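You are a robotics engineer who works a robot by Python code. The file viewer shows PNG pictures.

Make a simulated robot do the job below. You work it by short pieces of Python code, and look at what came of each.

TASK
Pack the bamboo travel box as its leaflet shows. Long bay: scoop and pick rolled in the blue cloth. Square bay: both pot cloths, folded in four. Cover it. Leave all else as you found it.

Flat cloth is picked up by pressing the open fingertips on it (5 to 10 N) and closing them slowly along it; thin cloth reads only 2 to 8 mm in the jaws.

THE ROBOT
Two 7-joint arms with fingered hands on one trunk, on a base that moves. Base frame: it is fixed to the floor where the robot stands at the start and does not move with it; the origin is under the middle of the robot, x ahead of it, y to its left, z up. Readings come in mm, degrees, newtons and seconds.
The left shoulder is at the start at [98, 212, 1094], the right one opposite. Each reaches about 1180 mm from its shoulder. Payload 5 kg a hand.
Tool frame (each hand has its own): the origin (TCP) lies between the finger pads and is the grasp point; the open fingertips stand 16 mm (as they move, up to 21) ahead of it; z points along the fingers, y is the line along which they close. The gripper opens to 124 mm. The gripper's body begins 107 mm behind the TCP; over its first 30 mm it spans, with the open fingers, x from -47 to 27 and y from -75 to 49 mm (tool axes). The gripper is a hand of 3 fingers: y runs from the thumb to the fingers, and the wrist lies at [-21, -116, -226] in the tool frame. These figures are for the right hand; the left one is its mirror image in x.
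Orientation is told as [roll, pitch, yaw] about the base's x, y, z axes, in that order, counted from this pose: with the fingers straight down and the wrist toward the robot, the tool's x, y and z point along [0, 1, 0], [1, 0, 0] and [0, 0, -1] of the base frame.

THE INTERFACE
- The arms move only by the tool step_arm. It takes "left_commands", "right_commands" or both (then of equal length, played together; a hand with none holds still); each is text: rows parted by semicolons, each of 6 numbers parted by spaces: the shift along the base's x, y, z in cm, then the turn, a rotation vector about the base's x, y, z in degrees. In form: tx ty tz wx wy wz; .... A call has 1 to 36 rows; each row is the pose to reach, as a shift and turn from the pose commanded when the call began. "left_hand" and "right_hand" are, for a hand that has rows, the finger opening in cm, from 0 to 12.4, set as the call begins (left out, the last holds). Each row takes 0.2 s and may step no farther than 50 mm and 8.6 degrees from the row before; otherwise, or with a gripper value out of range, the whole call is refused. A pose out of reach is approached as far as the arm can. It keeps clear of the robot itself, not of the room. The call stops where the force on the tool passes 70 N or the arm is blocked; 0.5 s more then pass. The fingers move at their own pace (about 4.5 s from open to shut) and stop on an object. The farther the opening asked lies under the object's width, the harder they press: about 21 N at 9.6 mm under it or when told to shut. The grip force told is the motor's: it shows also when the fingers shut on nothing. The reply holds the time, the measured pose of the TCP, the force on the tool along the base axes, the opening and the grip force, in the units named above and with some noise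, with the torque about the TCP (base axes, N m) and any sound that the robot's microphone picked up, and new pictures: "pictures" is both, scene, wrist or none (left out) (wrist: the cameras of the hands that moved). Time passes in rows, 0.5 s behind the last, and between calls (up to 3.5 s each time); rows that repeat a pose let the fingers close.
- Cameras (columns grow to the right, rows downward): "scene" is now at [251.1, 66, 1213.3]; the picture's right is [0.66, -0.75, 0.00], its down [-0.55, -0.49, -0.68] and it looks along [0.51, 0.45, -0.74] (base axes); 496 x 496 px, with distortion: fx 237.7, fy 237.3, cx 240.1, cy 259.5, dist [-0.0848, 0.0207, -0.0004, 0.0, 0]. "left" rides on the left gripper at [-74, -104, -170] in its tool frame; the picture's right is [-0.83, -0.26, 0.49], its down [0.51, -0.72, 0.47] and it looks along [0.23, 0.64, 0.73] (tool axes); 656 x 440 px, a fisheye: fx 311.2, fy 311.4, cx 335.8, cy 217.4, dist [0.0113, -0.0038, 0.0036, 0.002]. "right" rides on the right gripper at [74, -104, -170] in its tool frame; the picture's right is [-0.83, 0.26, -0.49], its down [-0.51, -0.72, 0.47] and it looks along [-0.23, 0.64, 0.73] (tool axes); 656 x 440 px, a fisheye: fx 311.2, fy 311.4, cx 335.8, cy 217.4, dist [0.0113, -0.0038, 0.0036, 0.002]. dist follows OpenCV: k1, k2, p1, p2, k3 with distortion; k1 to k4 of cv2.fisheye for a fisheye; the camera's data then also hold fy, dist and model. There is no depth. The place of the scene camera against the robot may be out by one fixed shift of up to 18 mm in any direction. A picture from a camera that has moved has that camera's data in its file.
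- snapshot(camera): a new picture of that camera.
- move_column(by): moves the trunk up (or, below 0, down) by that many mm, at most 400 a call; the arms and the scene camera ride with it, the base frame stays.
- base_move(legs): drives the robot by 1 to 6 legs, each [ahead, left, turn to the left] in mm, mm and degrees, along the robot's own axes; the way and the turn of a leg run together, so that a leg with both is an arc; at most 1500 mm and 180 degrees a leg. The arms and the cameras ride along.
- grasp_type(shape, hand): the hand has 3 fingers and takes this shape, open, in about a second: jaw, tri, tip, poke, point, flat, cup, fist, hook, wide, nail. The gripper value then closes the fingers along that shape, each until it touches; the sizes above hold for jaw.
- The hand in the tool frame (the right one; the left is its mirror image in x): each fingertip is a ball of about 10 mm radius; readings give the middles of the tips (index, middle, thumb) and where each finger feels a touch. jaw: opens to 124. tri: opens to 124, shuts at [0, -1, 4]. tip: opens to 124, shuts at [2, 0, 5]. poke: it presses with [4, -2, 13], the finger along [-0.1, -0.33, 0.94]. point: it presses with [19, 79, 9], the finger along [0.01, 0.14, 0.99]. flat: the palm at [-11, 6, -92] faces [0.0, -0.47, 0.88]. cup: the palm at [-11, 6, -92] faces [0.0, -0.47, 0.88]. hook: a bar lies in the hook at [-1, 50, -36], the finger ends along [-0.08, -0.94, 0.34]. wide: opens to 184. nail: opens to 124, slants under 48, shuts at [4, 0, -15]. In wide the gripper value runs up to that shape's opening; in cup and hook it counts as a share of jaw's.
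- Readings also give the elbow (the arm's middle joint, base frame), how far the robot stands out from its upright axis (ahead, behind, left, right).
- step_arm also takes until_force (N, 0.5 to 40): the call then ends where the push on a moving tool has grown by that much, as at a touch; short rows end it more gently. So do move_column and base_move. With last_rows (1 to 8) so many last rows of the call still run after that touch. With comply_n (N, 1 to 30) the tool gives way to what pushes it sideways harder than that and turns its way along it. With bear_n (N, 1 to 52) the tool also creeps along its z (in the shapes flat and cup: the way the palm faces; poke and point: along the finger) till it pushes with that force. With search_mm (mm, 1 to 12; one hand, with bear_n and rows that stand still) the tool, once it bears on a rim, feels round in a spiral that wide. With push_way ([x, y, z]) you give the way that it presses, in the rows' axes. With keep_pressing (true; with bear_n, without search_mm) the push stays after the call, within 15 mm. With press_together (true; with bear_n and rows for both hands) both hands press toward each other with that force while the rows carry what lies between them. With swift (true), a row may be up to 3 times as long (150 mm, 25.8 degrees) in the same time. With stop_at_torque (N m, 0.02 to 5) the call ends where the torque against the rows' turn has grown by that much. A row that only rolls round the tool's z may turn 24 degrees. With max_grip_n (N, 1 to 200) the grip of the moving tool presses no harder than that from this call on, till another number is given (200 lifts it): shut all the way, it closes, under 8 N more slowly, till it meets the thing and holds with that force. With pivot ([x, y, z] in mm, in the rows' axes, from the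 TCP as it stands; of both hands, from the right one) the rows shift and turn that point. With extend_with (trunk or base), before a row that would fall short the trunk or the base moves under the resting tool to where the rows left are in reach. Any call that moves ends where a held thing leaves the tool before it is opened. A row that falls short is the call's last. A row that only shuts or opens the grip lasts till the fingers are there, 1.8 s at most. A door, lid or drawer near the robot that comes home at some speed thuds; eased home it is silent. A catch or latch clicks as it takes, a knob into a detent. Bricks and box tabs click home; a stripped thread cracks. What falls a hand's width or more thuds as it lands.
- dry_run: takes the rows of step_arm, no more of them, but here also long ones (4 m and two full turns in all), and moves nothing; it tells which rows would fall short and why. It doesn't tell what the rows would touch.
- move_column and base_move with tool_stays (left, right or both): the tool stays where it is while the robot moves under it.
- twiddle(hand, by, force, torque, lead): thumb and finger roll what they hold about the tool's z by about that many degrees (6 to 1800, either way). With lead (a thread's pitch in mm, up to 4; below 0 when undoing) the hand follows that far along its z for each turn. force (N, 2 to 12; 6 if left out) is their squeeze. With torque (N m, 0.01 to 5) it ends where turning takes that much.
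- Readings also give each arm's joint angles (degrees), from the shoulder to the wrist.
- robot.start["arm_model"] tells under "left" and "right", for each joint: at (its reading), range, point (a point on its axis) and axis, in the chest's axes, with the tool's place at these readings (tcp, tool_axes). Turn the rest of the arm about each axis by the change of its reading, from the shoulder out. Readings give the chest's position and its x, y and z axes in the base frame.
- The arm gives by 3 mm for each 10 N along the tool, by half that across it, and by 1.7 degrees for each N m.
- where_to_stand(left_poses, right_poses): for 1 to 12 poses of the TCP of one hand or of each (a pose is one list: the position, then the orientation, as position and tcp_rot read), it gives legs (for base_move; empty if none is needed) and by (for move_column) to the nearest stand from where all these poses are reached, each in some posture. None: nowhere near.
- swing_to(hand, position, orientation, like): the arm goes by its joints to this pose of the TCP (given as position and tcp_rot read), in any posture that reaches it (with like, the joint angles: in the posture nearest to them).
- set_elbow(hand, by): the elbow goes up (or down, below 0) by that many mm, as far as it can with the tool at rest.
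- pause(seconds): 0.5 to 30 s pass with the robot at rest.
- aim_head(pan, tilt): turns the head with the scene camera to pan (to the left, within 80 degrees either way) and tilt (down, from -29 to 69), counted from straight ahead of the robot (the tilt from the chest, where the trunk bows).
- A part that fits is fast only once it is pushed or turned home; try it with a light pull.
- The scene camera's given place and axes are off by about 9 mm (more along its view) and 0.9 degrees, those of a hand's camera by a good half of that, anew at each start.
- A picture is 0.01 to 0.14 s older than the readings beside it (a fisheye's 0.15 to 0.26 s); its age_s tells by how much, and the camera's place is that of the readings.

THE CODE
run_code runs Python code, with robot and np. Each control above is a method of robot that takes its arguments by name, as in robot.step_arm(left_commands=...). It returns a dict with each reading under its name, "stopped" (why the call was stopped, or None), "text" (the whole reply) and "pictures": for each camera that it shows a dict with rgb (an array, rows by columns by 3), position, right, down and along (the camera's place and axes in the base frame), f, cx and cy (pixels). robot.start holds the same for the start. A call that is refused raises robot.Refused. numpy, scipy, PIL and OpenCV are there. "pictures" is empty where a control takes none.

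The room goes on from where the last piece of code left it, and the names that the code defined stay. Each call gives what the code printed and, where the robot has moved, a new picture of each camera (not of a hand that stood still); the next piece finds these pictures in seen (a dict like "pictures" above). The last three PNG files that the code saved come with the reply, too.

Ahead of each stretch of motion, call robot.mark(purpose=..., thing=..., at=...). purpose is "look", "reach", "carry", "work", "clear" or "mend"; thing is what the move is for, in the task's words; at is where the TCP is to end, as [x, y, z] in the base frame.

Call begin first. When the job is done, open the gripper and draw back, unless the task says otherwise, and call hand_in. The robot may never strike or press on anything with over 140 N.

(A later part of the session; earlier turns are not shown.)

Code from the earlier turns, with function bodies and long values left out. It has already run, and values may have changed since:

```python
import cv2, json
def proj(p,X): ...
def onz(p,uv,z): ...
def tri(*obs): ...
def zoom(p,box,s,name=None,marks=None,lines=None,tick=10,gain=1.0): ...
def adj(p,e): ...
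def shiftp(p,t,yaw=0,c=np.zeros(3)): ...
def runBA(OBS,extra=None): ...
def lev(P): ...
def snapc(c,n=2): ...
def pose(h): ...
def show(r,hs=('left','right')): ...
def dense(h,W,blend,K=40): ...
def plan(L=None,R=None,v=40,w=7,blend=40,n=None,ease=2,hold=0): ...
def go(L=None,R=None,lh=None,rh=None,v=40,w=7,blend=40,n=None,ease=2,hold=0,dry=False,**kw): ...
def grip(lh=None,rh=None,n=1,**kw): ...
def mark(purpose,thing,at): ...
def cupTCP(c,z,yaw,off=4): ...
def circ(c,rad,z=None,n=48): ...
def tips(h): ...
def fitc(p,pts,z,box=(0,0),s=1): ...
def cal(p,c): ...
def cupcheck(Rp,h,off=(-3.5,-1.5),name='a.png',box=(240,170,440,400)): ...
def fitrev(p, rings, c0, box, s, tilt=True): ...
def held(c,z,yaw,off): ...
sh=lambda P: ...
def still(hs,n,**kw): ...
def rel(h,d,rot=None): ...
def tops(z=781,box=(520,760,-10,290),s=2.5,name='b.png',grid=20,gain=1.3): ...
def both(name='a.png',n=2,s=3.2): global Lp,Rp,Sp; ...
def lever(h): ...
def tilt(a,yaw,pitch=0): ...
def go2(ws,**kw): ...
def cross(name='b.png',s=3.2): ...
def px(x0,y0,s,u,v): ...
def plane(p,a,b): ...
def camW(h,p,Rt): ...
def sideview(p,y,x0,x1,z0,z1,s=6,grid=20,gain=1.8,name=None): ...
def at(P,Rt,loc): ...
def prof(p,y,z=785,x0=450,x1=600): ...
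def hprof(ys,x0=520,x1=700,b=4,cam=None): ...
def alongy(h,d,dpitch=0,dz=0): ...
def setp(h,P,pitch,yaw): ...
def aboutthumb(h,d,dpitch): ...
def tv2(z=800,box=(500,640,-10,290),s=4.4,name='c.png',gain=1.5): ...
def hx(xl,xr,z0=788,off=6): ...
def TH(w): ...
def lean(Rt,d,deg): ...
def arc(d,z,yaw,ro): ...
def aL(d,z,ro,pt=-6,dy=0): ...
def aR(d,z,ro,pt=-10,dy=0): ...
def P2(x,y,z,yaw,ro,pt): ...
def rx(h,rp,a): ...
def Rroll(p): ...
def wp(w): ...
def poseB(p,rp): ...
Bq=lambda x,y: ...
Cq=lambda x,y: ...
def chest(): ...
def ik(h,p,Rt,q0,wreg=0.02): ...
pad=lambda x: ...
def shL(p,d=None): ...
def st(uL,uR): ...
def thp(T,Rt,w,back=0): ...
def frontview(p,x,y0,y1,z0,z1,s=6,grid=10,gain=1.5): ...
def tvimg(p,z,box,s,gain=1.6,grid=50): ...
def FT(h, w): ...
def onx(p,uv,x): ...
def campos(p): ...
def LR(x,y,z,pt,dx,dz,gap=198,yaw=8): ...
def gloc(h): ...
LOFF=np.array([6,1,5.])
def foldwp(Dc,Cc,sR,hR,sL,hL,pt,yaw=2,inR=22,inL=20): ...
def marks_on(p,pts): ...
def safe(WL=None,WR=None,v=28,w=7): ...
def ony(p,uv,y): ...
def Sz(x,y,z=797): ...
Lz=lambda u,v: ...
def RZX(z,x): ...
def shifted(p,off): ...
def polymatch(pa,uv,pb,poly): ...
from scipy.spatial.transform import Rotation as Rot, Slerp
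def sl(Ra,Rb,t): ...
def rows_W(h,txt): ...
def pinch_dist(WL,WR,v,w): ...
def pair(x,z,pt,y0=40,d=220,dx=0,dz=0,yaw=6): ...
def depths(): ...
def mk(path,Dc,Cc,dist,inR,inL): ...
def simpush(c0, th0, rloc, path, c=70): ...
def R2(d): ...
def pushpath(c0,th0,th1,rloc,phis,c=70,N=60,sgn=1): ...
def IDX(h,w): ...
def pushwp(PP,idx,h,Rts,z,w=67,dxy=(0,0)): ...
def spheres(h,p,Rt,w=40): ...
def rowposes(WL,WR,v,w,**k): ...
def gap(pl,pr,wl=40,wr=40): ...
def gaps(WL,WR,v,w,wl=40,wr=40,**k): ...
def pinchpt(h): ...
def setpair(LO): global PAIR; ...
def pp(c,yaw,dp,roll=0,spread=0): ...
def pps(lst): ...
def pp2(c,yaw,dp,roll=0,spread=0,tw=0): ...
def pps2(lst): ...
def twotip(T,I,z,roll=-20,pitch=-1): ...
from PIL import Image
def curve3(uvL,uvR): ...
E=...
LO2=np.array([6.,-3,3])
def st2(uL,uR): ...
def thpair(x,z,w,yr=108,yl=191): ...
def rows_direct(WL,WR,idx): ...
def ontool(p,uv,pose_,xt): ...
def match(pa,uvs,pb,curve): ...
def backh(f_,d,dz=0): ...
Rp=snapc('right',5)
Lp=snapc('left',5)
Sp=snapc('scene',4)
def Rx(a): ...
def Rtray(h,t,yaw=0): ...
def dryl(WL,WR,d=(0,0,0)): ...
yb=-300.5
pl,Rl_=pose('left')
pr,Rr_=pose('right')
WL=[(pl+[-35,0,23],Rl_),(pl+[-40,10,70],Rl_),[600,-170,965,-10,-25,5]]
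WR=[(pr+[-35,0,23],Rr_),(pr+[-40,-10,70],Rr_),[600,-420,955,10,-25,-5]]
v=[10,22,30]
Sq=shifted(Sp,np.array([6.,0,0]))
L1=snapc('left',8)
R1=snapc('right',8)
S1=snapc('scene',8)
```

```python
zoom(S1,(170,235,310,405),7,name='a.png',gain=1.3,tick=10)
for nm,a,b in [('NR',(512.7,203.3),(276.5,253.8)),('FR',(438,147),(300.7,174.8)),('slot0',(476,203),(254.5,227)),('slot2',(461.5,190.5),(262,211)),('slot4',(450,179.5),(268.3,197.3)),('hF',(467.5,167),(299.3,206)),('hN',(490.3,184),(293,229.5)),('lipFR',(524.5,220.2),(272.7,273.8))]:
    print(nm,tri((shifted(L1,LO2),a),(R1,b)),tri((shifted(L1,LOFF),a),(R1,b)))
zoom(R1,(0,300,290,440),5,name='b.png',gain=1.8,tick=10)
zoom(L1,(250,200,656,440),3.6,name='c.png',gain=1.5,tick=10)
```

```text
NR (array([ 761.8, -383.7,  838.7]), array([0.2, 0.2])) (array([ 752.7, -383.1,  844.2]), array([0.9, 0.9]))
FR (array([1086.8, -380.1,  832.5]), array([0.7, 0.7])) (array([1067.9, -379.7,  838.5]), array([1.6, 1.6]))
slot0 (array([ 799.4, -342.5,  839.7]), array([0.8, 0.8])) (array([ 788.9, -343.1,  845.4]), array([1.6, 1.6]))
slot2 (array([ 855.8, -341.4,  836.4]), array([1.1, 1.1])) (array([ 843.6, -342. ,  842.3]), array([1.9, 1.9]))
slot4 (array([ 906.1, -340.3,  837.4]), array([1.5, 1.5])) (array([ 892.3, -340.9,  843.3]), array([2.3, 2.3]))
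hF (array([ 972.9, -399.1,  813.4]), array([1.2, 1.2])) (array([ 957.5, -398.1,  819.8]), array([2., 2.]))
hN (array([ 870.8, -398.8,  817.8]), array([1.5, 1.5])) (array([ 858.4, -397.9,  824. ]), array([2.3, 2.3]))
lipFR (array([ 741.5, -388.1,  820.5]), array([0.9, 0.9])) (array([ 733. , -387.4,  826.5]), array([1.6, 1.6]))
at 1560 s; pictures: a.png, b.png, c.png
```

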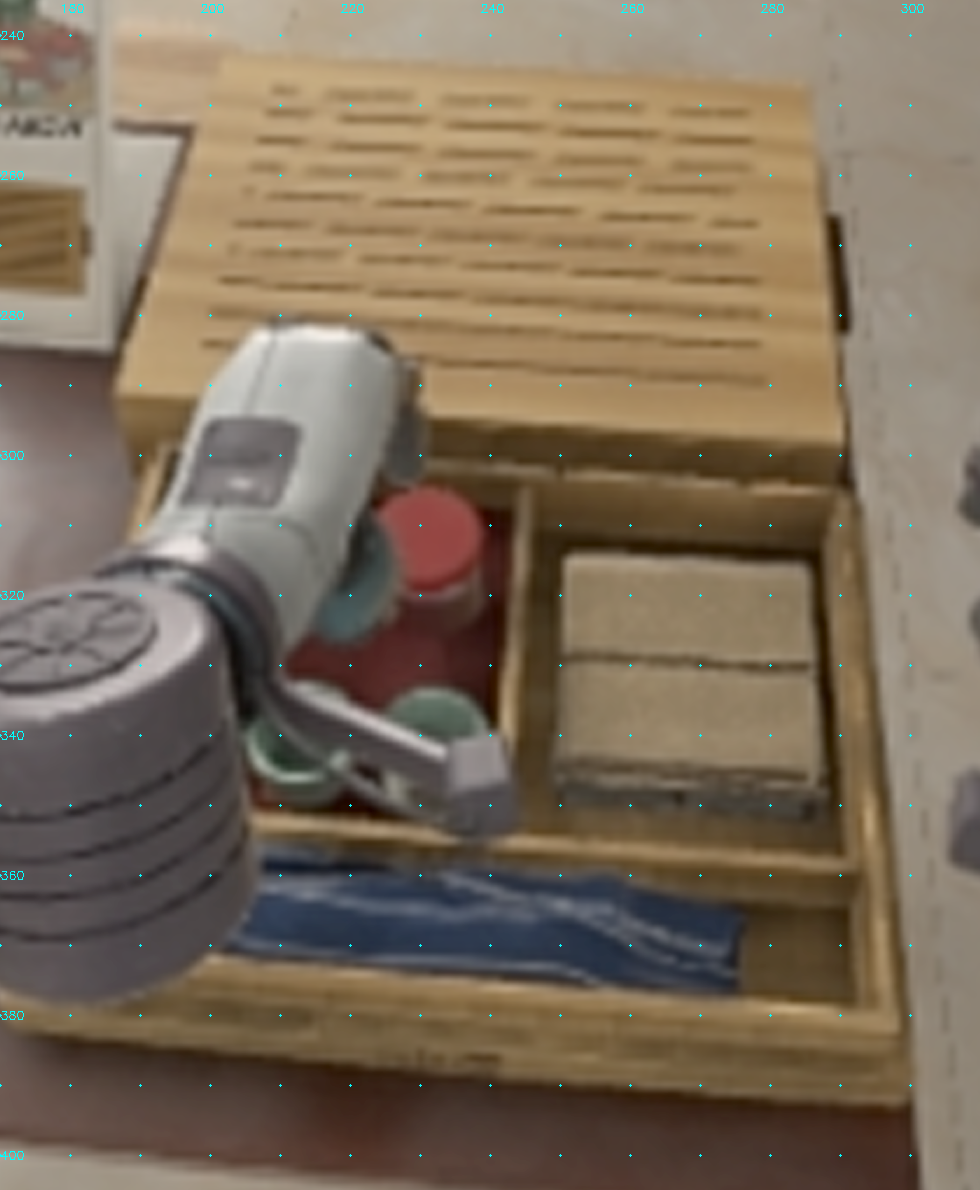

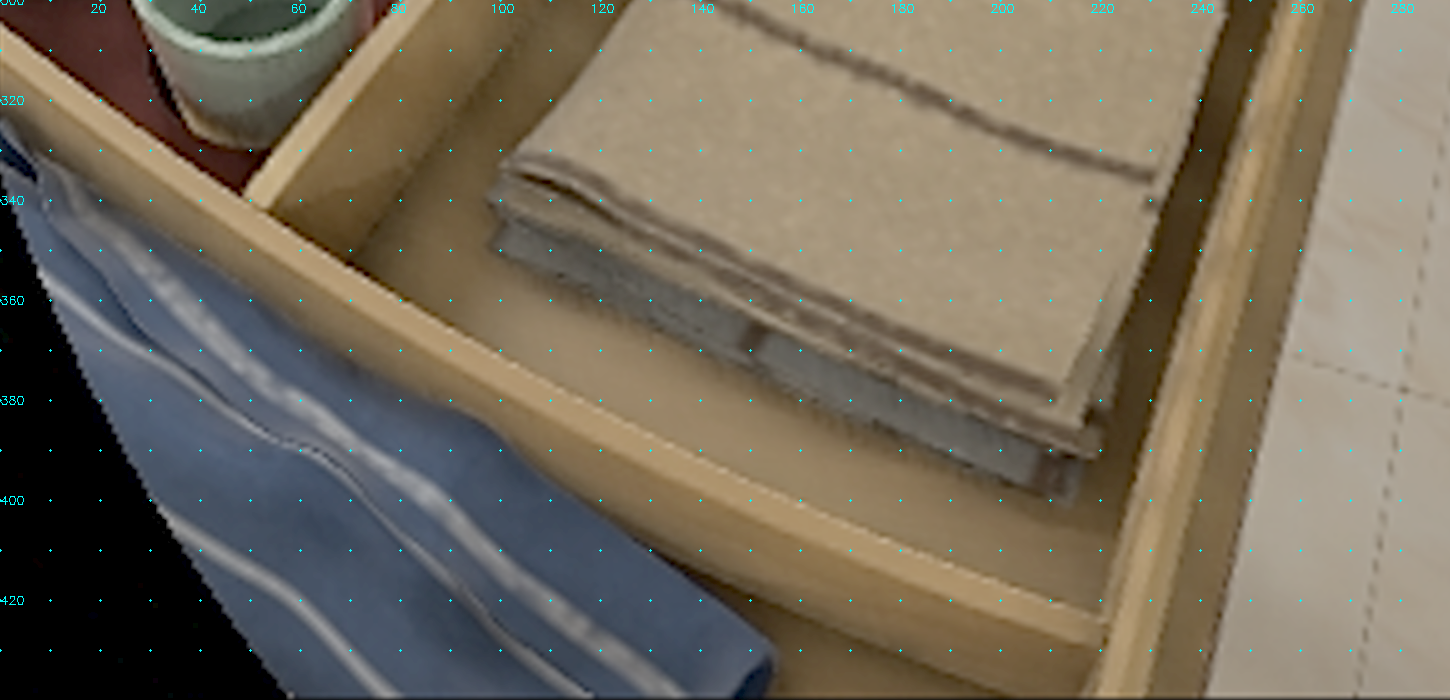

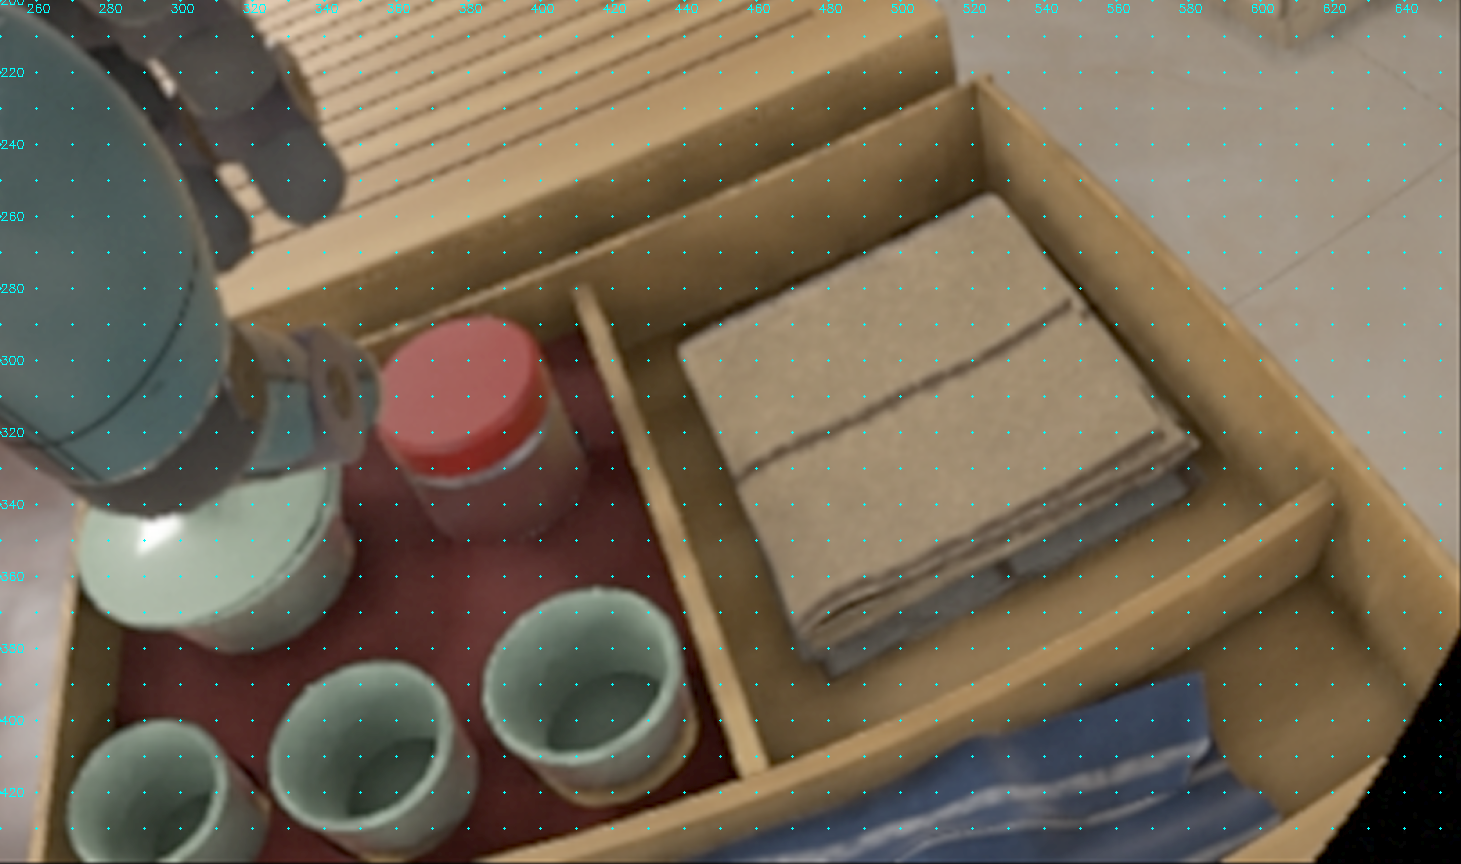

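```python
Sq=shifted(S1,np.array([6.,0,0]))
print(S1['position'],R1['position'],L1['position'])
for nm,s_,b in [('NR',(290.5,298.5),(276.5,253.8)),('FR',(285.3,247.5),(300.7,174.8)),('NL',(186.3,291),(43.8,149)),('FL',(201.3,243),(145,110.8)),('hF',(290,266),(299.3,206)),('hN',(291,281),(293,229.5)),('lipFR',(291,305.2),(272.7,273.8)),('divT',(242,351.5),(52,339)),('slot0',(279,289.3),(254.5,227))]:
    print(nm,tri((Sq,s_),(R1,b)),tri((S1,s_),(R1,b)))
for uv in [(299.3,206),(293,203.5),(293,229.5),(291,235),(286,228)]: print(uv,onx(R1,uv,935).round(1),onx(R1,uv,845).round(1))
```

```text
[ 200.2 -243.2 1516.3] [ 428.4 -364.7 1073.3] [ 429.5 -226.7 1084. ]
NR (array([ 730.6, -380.6,  860.1]), array([1.4, 1.4])) (array([ 743.5, -381.9,  851.3]), array([0.8, 0.8]))
FR (array([1015.2, -377.9,  859.1]), array([0.6, 0.6])) (array([1025.8, -378.4,  855.4]), array([0.4, 0.4]))
NL (array([737.8,  -4.8, 852.8]), array([0.1, 0.1])) (array([740.5,  -4.5, 853.4]), array([2.2, 2.2]))
FL (array([1021.5,   -4.5,  855.6]), array([3.3, 3.3])) (array([1026.2,   -3.5,  855.1]), array([1.6, 1.6]))
hF (array([ 918.6, -394.7,  840.1]), array([1., 1.])) (array([ 930.4, -395.6,  834.6]), array([0.8, 0.8]))
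hN (array([ 835.1, -394. ,  839.2]), array([2.3, 2.3])) (array([ 847.7, -395.2,  832.1]), array([2., 2.]))
lipFR (array([ 716.3, -384.6,  841. ]), array([1.7, 1.7])) (array([ 730.6, -386.3,  829.9]), array([1.1, 1.1]))
divT (array([ 532.1, -224.5,  831.5]), array([2., 2.])) (array([ 533.9, -224.9,  834.1]), array([4.7, 4.7]))
slot0 (array([ 774.7, -342.6,  855.2]), array([1.6, 1.6])) (array([ 785.7, -342.7,  848.8]), array([0.7, 0.7]))
(299.3, 206) [ 935.  -396.7  832.7] [ 845.  -391.   875.4]
(293, 203.5) [ 935.  -384.5  832.5] [ 845.  -381.   875.2]
(293, 229.5) [ 935.  -403.8  782.7] [ 845.  -396.9  834.3]
(291, 235) [ 935.  -404.6  769.9] [ 845.  -397.5  823.8]
(286, 228) [ 935.  -390.6  780. ] [ 845.  -386.   832.1]
at 1560 s; pictures: none, as the robot has not moved
```

```python
a=zoom(S1,(150,195,220,295),9,gain=1.3,tick=10); b=zoom(R1,(30,0,170,160),900/160,gain=1.3,tick=10)
Image.fromarray(np.hstack([a,b[:900]])).save('a.png')
print(onz(S1,(186,285),780), tri((S1,(186.3,211)),(R1,(143,13))))
for uv in [(298,381),(299.7,393),(291,305.2)]: print(uv,onz(S1,uv,831).round(1),onz(S1,uv,780).round(1))
```

```text
[835.   30.7 780. ] (array([ 956.4,   19.9, 1058.3]), array([0.8, 0.8]))
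(298, 381) [ 464.6 -387.2  831. ] [ 484.3 -397.9  780. ]
(299.7, 393) [ 432.6 -389.2  831. ] [ 449.8 -400.1  780. ]
(291, 305.2) [ 729.2 -385.   831. ] [ 768.6 -395.6  780. ]
at 1560 s; pictures: a.png
```

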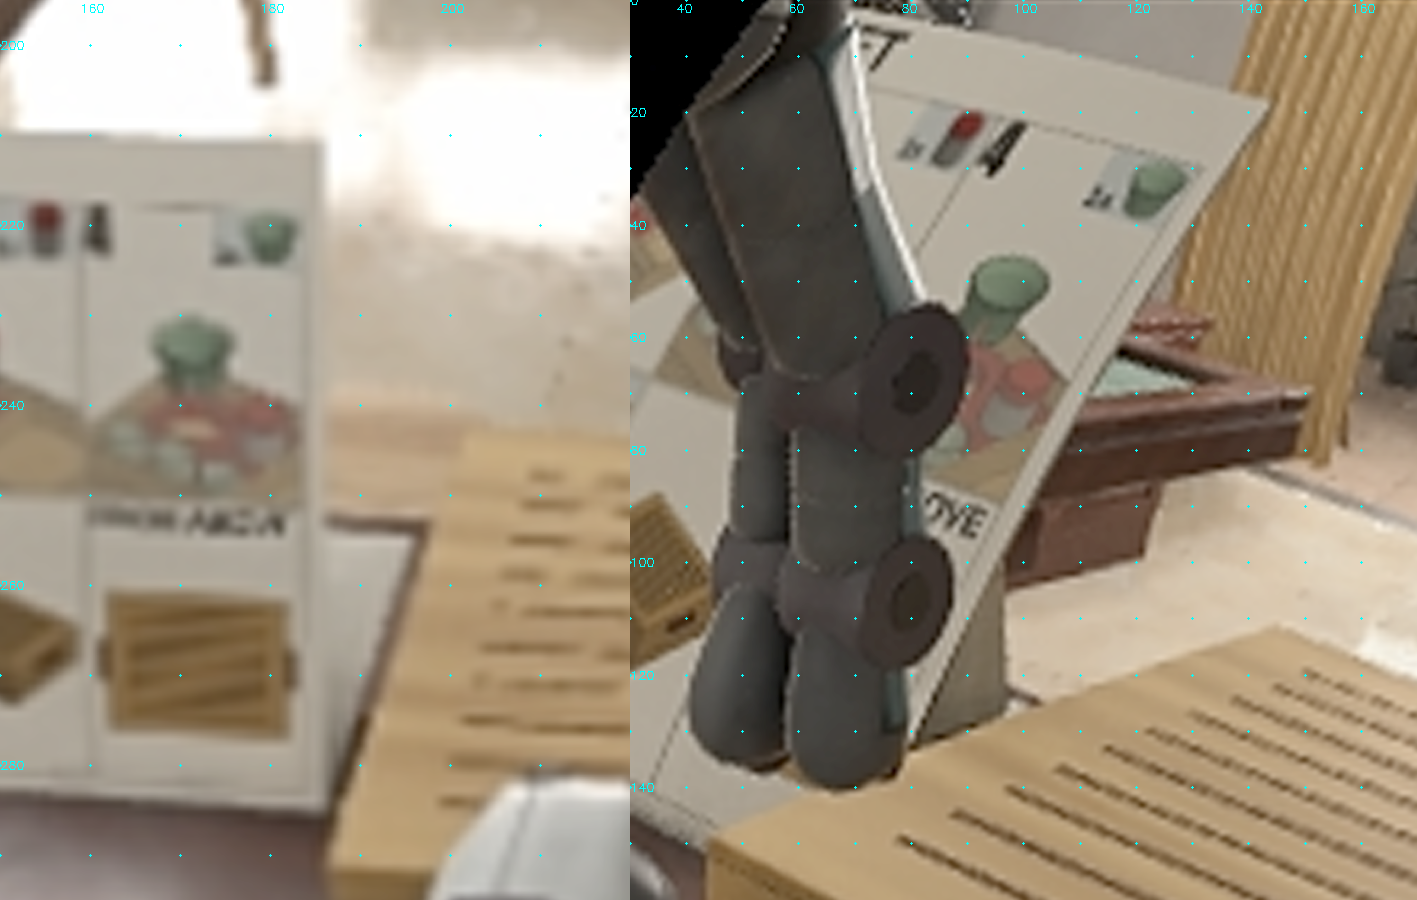

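```python
TR=Rtray('right',62); TL=Rtray('left',45)
def grasp_pose(h,fb,Rt,w): return at(fb,Rt,FT(h,w))   # fb: middle of the two finger balls
gR=grasp_pose('right',[886,-391.5,813],TR,35)
preR=(gR[0]-28*TR[:,2],TR)
print(gR[0].round(),preR[0].round(),'thumb',(gR[0]+TR@TH(35)).round(),'pre fingers',(preR[0]+TR@FT('right',62)).round(),'pre thumb',(preR[0]+TR@TH(62)).round())
def slerpR(A,B_,s): return Slerp([0,1],Rot.from_matrix([A,B_]))([s])[0].as_matrix()
pl,Rl_=pose('left'); pr,Rr_=pose('right')
WR=[([800,-450,915],slerpR(Rr_,TR,0.75)),preR]
WL=[([770,-150,960],slerpR(Rl_,TL,0.75)),([835,-135,945],TL)]
print(gaps(WL,WR,25,6,70,62)[::3])
res=rowposes(WL,WR,25,6)
for a,b in list(zip(res['left'],res['right']))[::2]:
    A,ra=spheres('left',a[0],a[1],70); B_,rb=spheres('right',b[0],b[1],62)
    print(a[0].round(),'Lmin z',round((A[:,2]-ra).min()),'Lmax y',round((A[:,1]+ra).max()),'Lmax x',round((A[:,0]+ra).max()),'|',b[0].round(),(b[0]+b[1]@FT('right',62)).round(),(b[0]+b[1]@TH(62)).round())
print(safe(WL,WR,25,6))
```

```text
[ 890. -383.  840.] [ 890. -408.  853.] thumb [ 890. -366.  863.] pre fingers [ 886. -423.  814.] pre thumb [ 890. -385.  888.]
[(86, 0, 0), (85, 0, 0), (107, 0, 0), (153, 0, 0), (210, 12, 12), (215, 12, 12), (214, 12, 12)]
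[ 603. -169.  965.] Lmin z 932 Lmax y -79 Lmax x 656 | [ 603. -420.  954.] [ 643. -427.  966.] [ 567. -416.  934.]
[ 624. -167.  964.] Lmin z 936 Lmax y -87 Lmax x 681 | [ 628. -424.  949.] [ 667. -436.  956.] [ 590. -414.  934.]
[ 648. -164.  963.] Lmin z 941 Lmax y -93 Lmax x 707 | [ 656. -428.  944.] [ 694. -445.  943.] [ 618. -412.  935.]
[ 672. -161.  963.] Lmin z 945 Lmax y -88 Lmax x 732 | [ 684. -432.  938.] [ 720. -453.  931.] [ 648. -411.  936.]
[ 696. -159.  962.] Lmin z 938 Lmax y -77 Lmax x 757 | [ 712. -437.  933.] [ 744. -460.  918.] [ 679. -412.  938.]
[ 719. -156.  961.] Lmin z 931 Lmax y -68 Lmax x 779 | [ 740. -441.  927.] [ 767. -465.  906.] [ 711. -413.  939.]
[ 743. -153.  961.] Lmin z 925 Lmax y -60 Lmax x 798 | [ 768. -445.  921.] [ 789. -470.  895.] [ 744. -416.  940.]
[ 766. -150.  959.] Lmin z 919 Lmax y -53 Lmax x 815 | [ 795. -446.  913.] [ 809. -469.  882.] [ 777. -417.  938.]
[ 794. -144.  954.] Lmin z 912 Lmax y -42 Lmax x 864 | [ 833. -434.  892.] [ 840. -455.  857.] [ 822. -407.  922.]
[ 821. -138.  948.] Lmin z 903 Lmax y -21 Lmax x 911 | [ 871. -417.  866.] [ 871. -434.  828.] [ 867. -392.  900.]
[ 835. -135.  945.] Lmin z 900 Lmax y -9 Lmax x 933 | [ 889. -408.  853.] [ 886. -423.  814.] [ 889. -385.  888.]
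True
at 1560 s; pictures: scene
```

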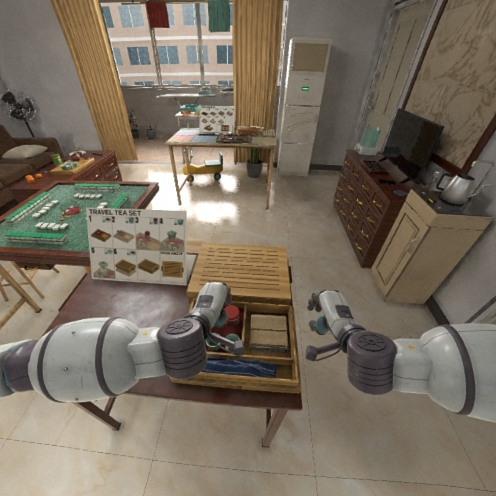

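```python
mark('reach','tea tray (cover)',gR[0])
r=go(WL,WR,lh=70,rh=62,v=25,w=6,max_grip_n=20)
print(tips('left').round(),tips('right').round())
L2=snapc('left',6); R2_=snapc('right',6); S2=snapc('scene',8)
zoom(S2,(150,200,350,410),5,name='a.png',gain=1.3,tick=10)
zoom(R2_,(180,120,480,400),4,name='b.png',gain=1.5,tick=10)
```

```text
L p [ 835.  -135.6  945.4] rpy [ 0.7 45.1 90. ] F [1.2 0.5 0.8] T [-11.  23. -12.] w 67.6 g 0.0 elb [ 420.  118. 1093.]
R p [ 889.3 -408.6  852.3] rpy [ -0.2  62.2 -90.1] F [ 2.3  1.1 -1. ] T [-9. 31. 19.] w 61.3 g 0.0 elb [ 463. -671. 1194.]
t 1564.9 stopped: None ["left joints allow a turn about the tool's z of: [210.0, -80.0]", "right joints allow a turn about the tool's z of: [20.0, -130.0]"]
[[ 844. -109.  910.]
 [ 820. -107.  912.]
 [ 835. -170.  975.]] [[ 897. -422.  814.]
 [ 875. -423.  814.]
 [ 889. -385.  888.]]
at 1565 s; pictures: scene, right, left, a.png, b.png
```

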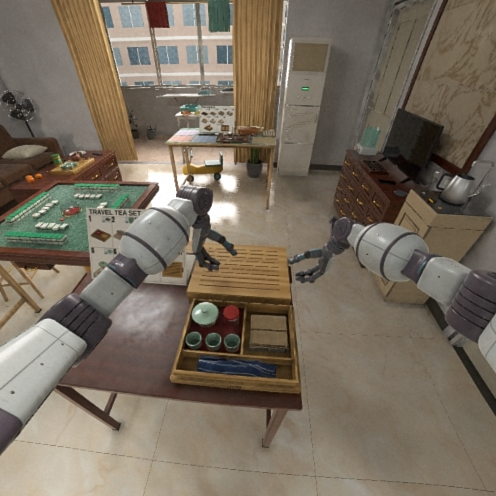

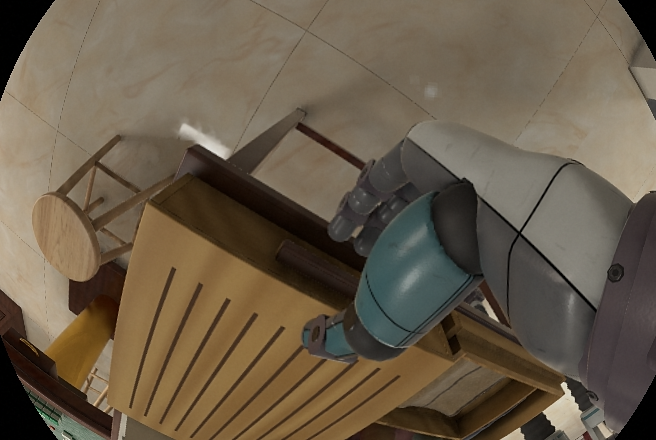

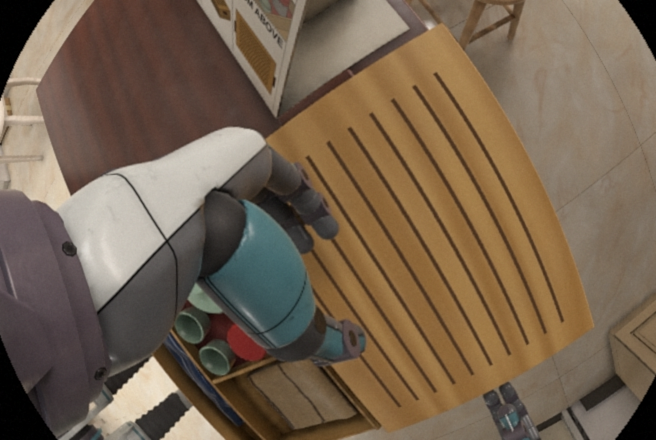

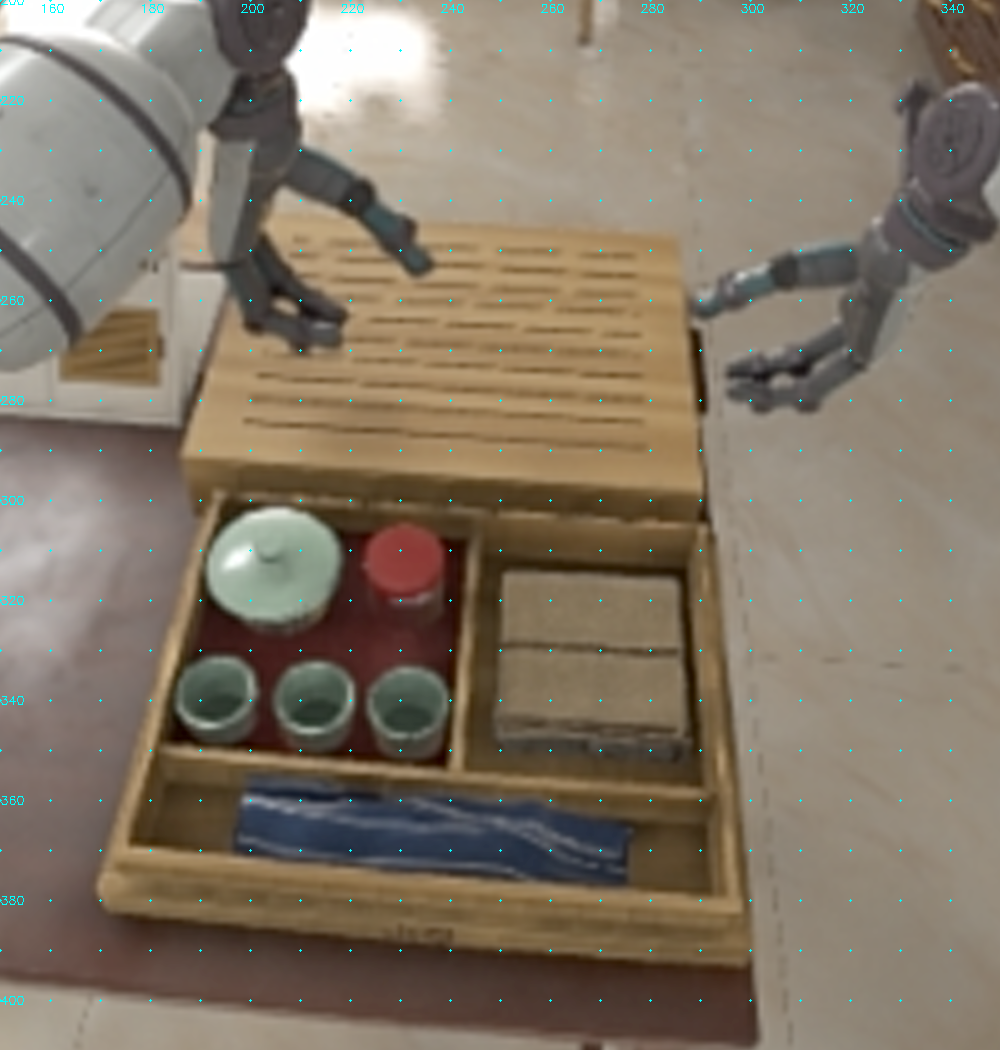

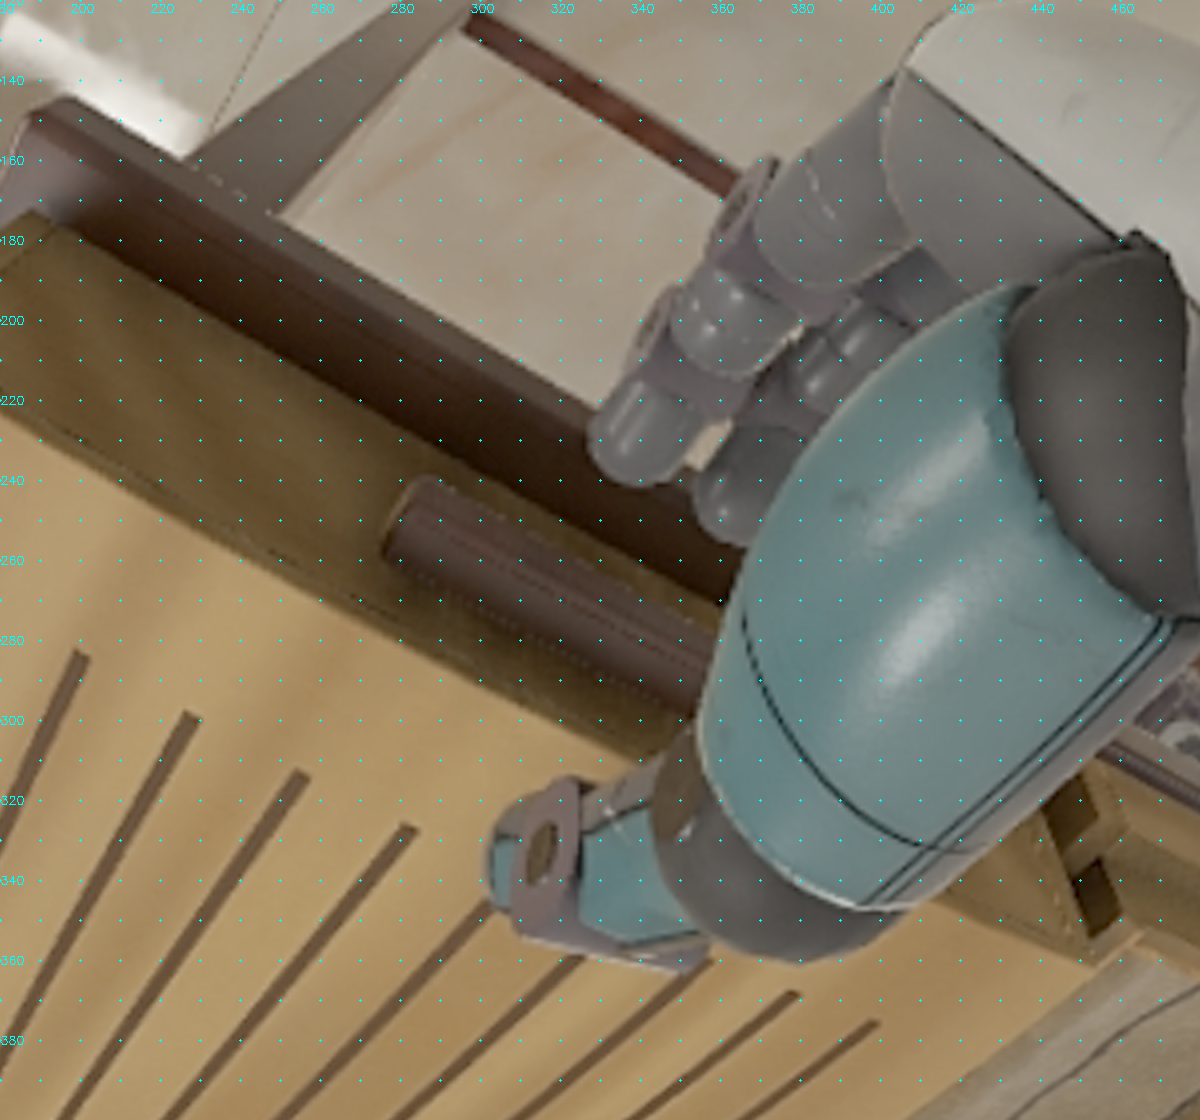

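```python
def crops(p,pts,half=14,s=10,gain=1.6,name='a.png',ncol=4,marks=None):
    ims=[]
    for u,v in pts:
        u=int(round(u));v=int(round(v)); im=zoom(p,(u-half,v-half,u+half,v+half),s,gain=gain,tick=0,marks=marks)
        for du in range(-half,half):
            for dv in range(-half,half):
                if (u+du)%5==0 and (v+dv)%5==0: cv2.circle(im,((du+half)*s,(dv+half)*s),1,(0,255,255),-1)
        for du in range(-half,half):
            if (u+du)%10==0: cv2.putText(im,str(u+du),((du+half)*s-12,10),0,0.35,(0,255,255),1)
            if (v+du)%10==0: cv2.putText(im,str(v+du),(0,(du+half)*s+4),0,0.35,(0,255,255),1)
        im[:,-2:]=0; im[-2:]=0; ims.append(im)
    while len(ims)%ncol: ims.append(np.zeros_like(ims[0]))
    out=np.vstack([np.hstack(ims[i:i+ncol]) for i in range(0,len(ims),ncol)])
    if name: Image.fromarray(out).save(name)
    return out
crops(L2,[(593,326),(388,430),(442,24),(266,139),(350,73),(277,117),(436,73),(562,322)],name='a.png',s=12)
crops(R2_,[(147,200),(188,173),(453,361),(282,248),(108,403),(174,268),(398,376),(563,394)],name='b.png',s=12)
```

```text
at 1565 s; pictures: a.png, b.png
```

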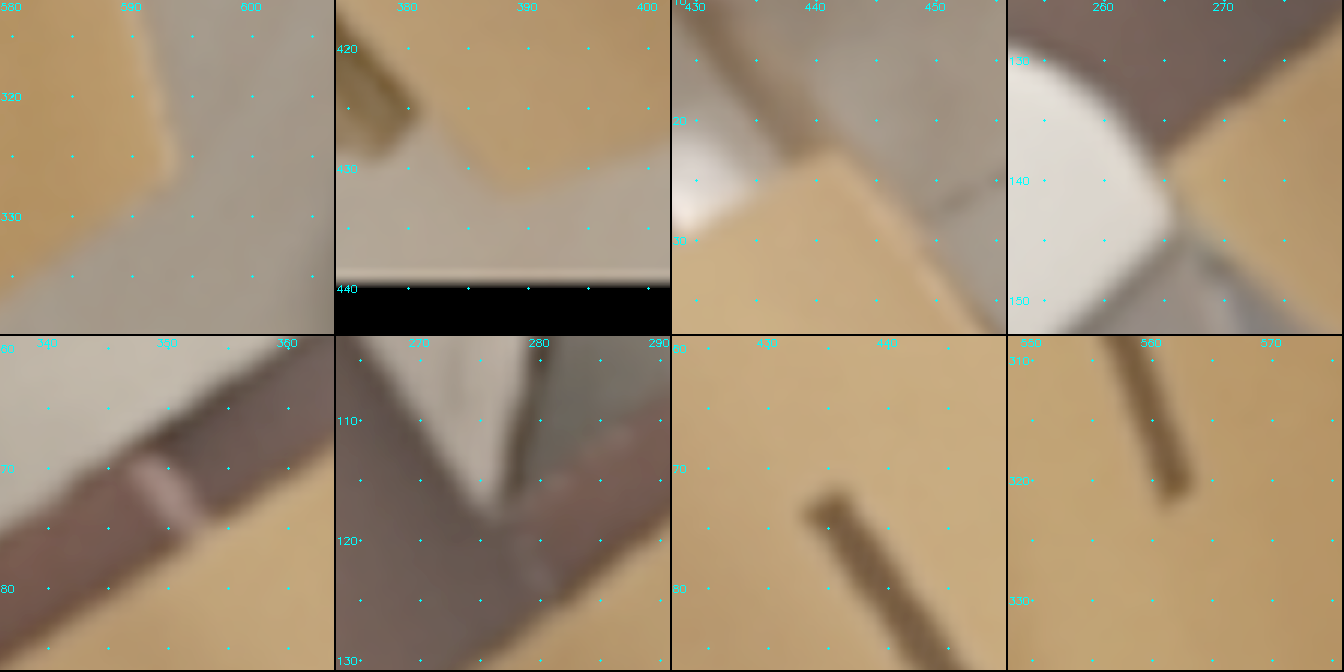

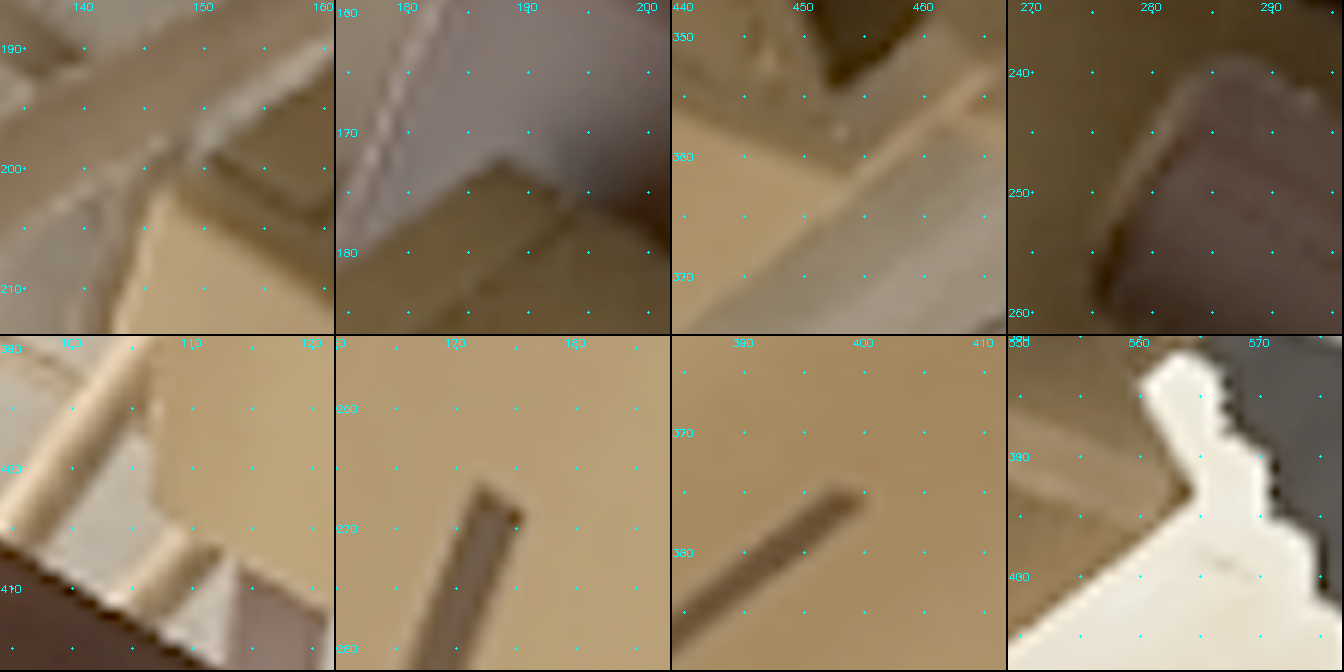

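```python
from scipy.optimize import least_squares
def pert(p,d):
    q=dict(p); Rr=Rot.from_rotvec(np.radians(d[3:6])).as_matrix()
    q['position']=np.array(p['position'])+d[:3]
    for k in ('right','down','along'): q[k]=Rr@np.array(p[k])
    return q
def traypts(t):
    cx,cy,yaw,Lx,Ly,zt,sx,sy=t
    loc=dict(NR=(-Lx/2,-Ly/2,zt),FR=(Lx/2,-Ly/2,zt),NL=(-Lx/2,Ly/2,zt),FL=(Lx/2,Ly/2,zt),FRb=(Lx/2,-Ly/2,779.5),s0R=(-sx,-sy,zt),s9R=(sx,-sy,zt),s9L=(sx,sy,zt),s0L=(-sx,sy,zt))
    G=Rot.from_euler('z',yaw,degrees=True).as_matrix()
    return {k:G@np.array(v)+[cx,cy,0] for k,v in loc.items()}
views=[(R2_,dict(FR=(146.8,200),FRb=(188,171.8),NR=(454.3,362),FL=(106.7,403.3),s9R=(173.8,267.3),s0R=(399,375)),2),
       (shifted(L2,LOFF),dict(FR=(594,327.2),NR=(387.3,433.3),FL=(441.3,21.7),NL=(264.2,139),s9L=(434.7,72.5),s9R=(562,321.5)),4),
       (R1,dict(NR=(276.5,253.8),FR=(300.7,174.8),NL=(43.8,149),FL=(145,110.8),s0R=(254.5,227),s0L=(77.5,148.7)),2),
       (shifted(L1,LOFF),dict(NR=(512.7,203.3),FR=(438,147),s0R=(476,203)),4),
       (S1,dict(NR=(290.5,298.5),FR=(285.3,247.5),NL=(186.3,291),FL=(201.3,243)),5)]
def resf(x):
    P_=traypts(x[:8]); out=[]
    for i,(p,ob,sg) in enumerate(views):
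        d=x[8+6*i:14+6*i]; q=pert(p,d)
        for k,uv in ob.items(): out+=list((proj(q,P_[k])-uv)/0.6)
        out+=list(d[:3]/sg)+list(d[3:]/0.3)
    return np.array(out)
x0=np.r_[884,-192,0,284,376,853,99,150,np.zeros(6*len(views))]
sol=least_squares(resf,x0); print(sol.x[:8].round(1),np.sqrt((sol.fun**2).mean()))
print(sol.x[8:].reshape(-1,6).round(1))
TRAY=sol.x[:8].copy(); dR2=sol.x[8:14].copy(); dL2=sol.x[14:20].copy()
q=pert(R2_,dR2)
yf=TRAY[1]-TRAY[4]/2
for uv in [(276,259),(275,256),(283,244),(286.5,238.7),(340,295),(345,283),(350,272)]: print(uv,ony(q,uv,yf).round(1),ony(q,uv,yf-14.5).round(1))
ql=pert(shifted(L2,LOFF),dL2)
print(onz(ql,(347.5,69),833),onz(ql,(352.5,76),833),onz(ql,(276.5,118.5),780))
```

```text
[ 895.3 -175.9   -0.7  278.6  403.3  842.6  102.3  162.6] 6.432031555178041
[[ -0.6   3.8 -17.8   1.4  -0.3  -0.9]
 [ -6.1 -34.4  39.7   8.5   0.4   2.8]
 [  0.1   1.7   5.4   0.8   1.1   0.2]
 [ 13.4   7.7  -4.4   0.3   0.3  -1.2]
 [ -8.    7.   14.5   0.5   0.2  -0. ]]
(276, 259) [ 933.5 -377.6  823.2] [ 936.7 -392.1  844.4]
(275, 256) [ 934.9 -377.6  820.4] [ 938.  -392.1  841.9]
(283, 244) [ 932.  -377.6  800. ] [ 935.3 -392.1  823.8]
(286.5, 238.7) [ 930.5 -377.6  790. ] [ 934.1 -392.1  814.9]
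(340, 295) [ 877.7 -377.6  825.5] [ 887.2 -392.1  846.5]
(345, 283) [ 872.9 -377.6  806.9] [ 882.9 -392.1  829.9]
(350, 272) [ 867.4 -377.6  787. ] [ 878.1 -392.1  812.3]
[909.8  42.7 833. ] [910.2  31.3 833. ] [790.1  63.3 780. ]
at 1565 s; pictures: none, as the robot has not moved
```

```python
for p,ob,sg in views:
    print(np.round(p['position']),{k:onz(p,uv,853 if k!='FRb' else 779.5)[:2].round() for k,uv in ob.items()})
print(L2['position'],L2['along'],L2['right'],L2['down']); pl,Rl_=pose('left'); print(pl+Rl_@[-74,-104,-170],Rl_@[0.23,0.64,0.73],Rl_@[-0.83,-0.26,0.49])
Image.fromarray(np.hstack([tvimg(shifted(L2,LOFF),853,(700,1060,-440,60),1.8,gain=1.3),tvimg(R2_,853,(700,1060,-440,60),1.8,gain=1.3)])).save('a.png')
```

```text
[ 962. -510. 1028.] {'FR': array([1032., -382.]), 'FRb': array([1032., -380.]), 'NR': array([ 745., -384.]), 'FL': array([1027.,  -13.]), 's9R': array([ 994., -343.]), 's0R': array([ 780., -345.])}
[ 904.  -93. 1138.] {'FR': array([1025., -385.]), 'NR': array([ 735., -386.]), 'FL': array([1022.,  -10.]), 'NL': array([817., -11.]), 's9L': array([986., -49.]), 's9R': array([ 988., -346.])}
[ 428. -365. 1073.] {'NR': array([ 742., -383.]), 'FR': array([1033., -379.]), 'NL': array([738.,  -5.]), 'FL': array([1035.,    0.]), 's0R': array([ 780., -344.]), 's0L': array([778., -41.])}
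[ 424. -228. 1079.] {'NR': array([ 739., -377.]), 'FR': array([1025., -370.]), 's0R': array([ 774., -339.])}
[ 200. -243. 1516.] {'NR': array([ 742., -381.]), 'FR': array([1029., -378.]), 'NL': array([743.,  -5.]), 'FL': array([1027.,   -2.])}
[ 910.3  -91.6 1142.5] [-0.2 -0.1 -1. ] [ 0.8 -0.5 -0.2] [-0.5 -0.8  0.2]
[ 911.1  -89.3 1138.4] [-0.2 -0.1 -1. ] [ 0.8 -0.5 -0.2]
at 1565 s; pictures: a.png
```

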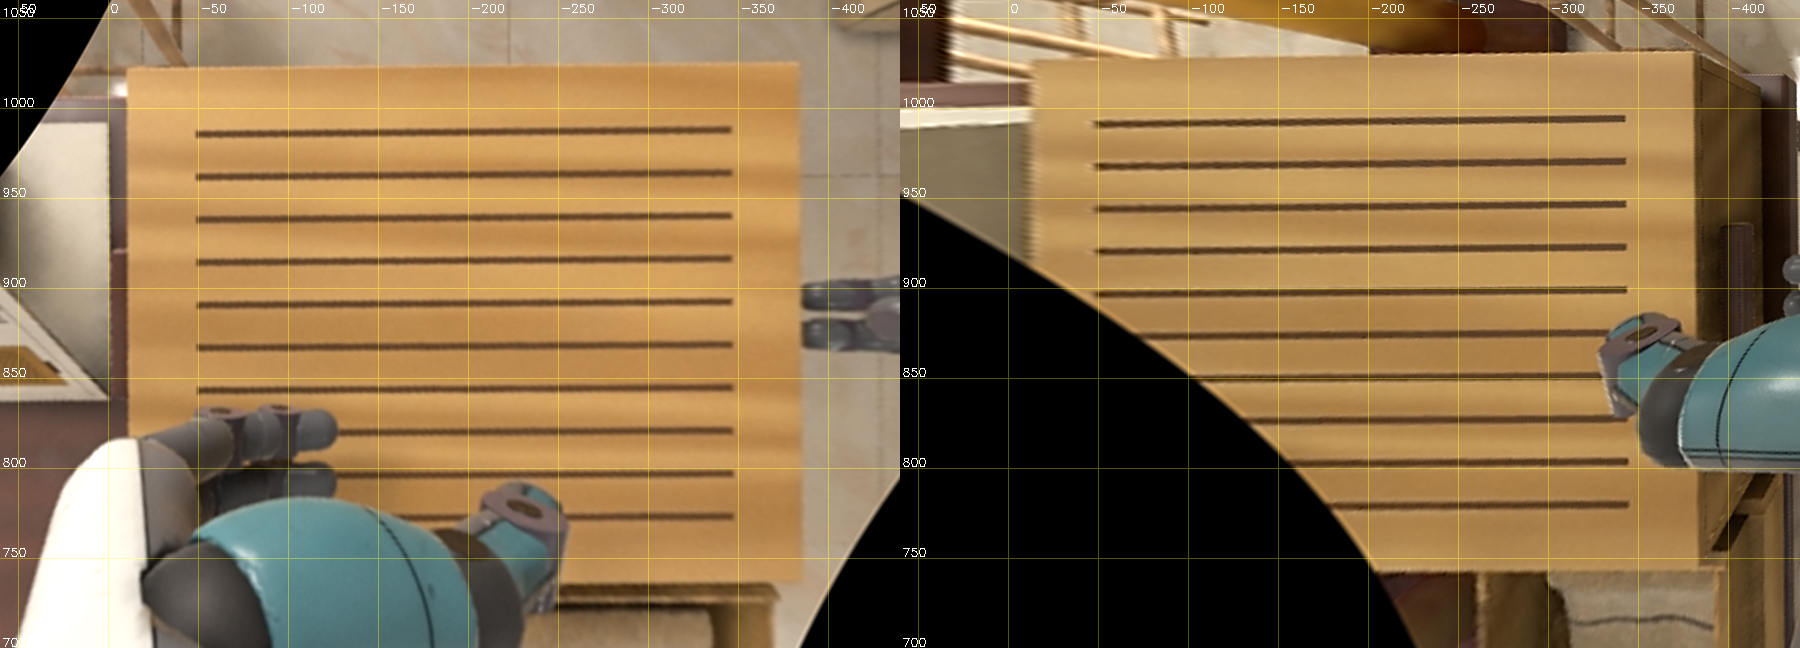

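```python
del views[1][1]['NL']
sol=least_squares(resf,x0); print(sol.x[:8].round(2),np.sqrt((sol.fun**2).mean()))
print(sol.x[8:].reshape(-1,6).round(1))
TRAY=sol.x[:8].copy(); dR2=sol.x[8:14].copy(); dL2=sol.x[14:20].copy()
q=pert(R2_,dR2)
yf=traypts(TRAY)['NR'][1]/2+traypts(TRAY)['FR'][1]/2; print(yf)
for uv in [(276,259),(283,244),(286.5,238.7),(340,295),(345,283),(350,272)]: print(uv,ony(q,uv,yf).round(1),ony(q,uv,yf-14.5).round(1))
ql=pert(shifted(L2,LOFF),dL2)
print(onz(ql,(347.5,69),833),onz(ql,(352.5,76),833),onz(ql,(276.5,118.5),780))
Image.fromarray(tvimg(q,833,(820,960,-440,-360),7,gain=1.8,grid=10)).save('a.png')
```

```text
[ 884.6 -193.4    0.7  290.7  376.5  850.8  108.1  149.3] 0.5770383751422523
[[-0.8 -0.5 -0.1  0.1 -0.2  0.1]
 [ 4.7  4.1 -0.7  0.2 -0.   0.3]
 [ 0.3  0.  -1.5 -0.2  0.1 -0. ]
 [-0.3 -1.7  0.5 -0.  -0.  -0.5]
 [-3.2 -1.  -0.3 -0.2 -0.   0.1]]
-381.68334207106085
(276, 259) [ 929.3 -381.7  830.1] [ 932.9 -396.2  852.5]
(283, 244) [ 927.4 -381.7  804.9] [ 931.3 -396.2  830.1]
(286.5, 238.7) [ 925.9 -381.7  793.9] [ 929.9 -396.2  820.4]
(340, 295) [ 870.4 -381.7  831.3] [ 880.7 -396.2  853.5]
(345, 283) [ 864.9 -381.7  810.8] [ 875.9 -396.2  835.3]
(350, 272) [ 858.6 -381.7  788.7] [ 870.2 -396.2  815.8]
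[926.    9.1 833. ] [926.    0.1 833. ] [826.1  25.9 780. ]
at 1565 s; pictures: a.png
```

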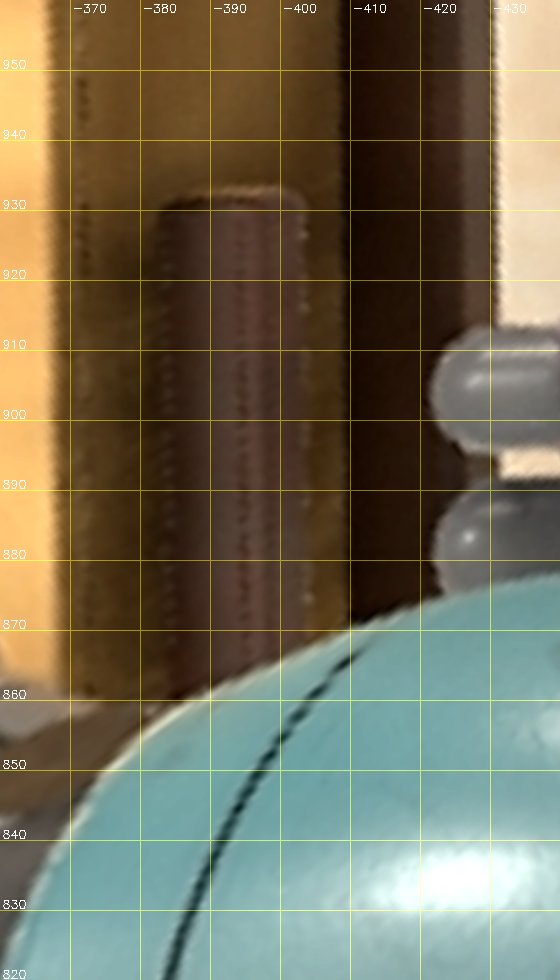

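```python
TR=Rtray('right',62,0.7)
gR=grasp_pose('right',[887,-390,810],TR,37)
print(gR[0].round(1),(gR[0]+TR@FT('right',54)).round(1),(gR[0]+TR@TH(54)).round(1))
if safe(None,[gR],8,6):
    r=go(None,[gR],rh=54,v=8,w=6,until_force=5)
print(tips('right').round(1))
Rp=snapc('right',3); Sp=snapc('scene',3)
Image.fromarray(np.hstack([zoom(Rp,(250,170,420,380),4,gain=1.6,tick=0),zoom(Sp,(260,225,330,309),10,gain=1.3,tick=0)])).save('a.png')
```

```text
[ 890.4 -381.   837.5] [ 887.  -394.   802.5] [ 890.1 -359.8  869.3]
R p [ 891.4 -380.6  838.8] rpy [  0.   61.7 -89.3] F [ 2.2  1.4 -1. ] T [-12.  31.  16.] w 54.1 g 0.0 elb [ 471. -650. 1189.]
t 1566.8 stopped: None ["right joints allow a turn about the tool's z of: [20.0, -130.0]"]
[[ 899.7 -393.3  804.9]
 [ 876.5 -394.5  803.6]
 [ 891.2 -359.7  870.6]]
at 1567 s; pictures: scene, right, a.png
```

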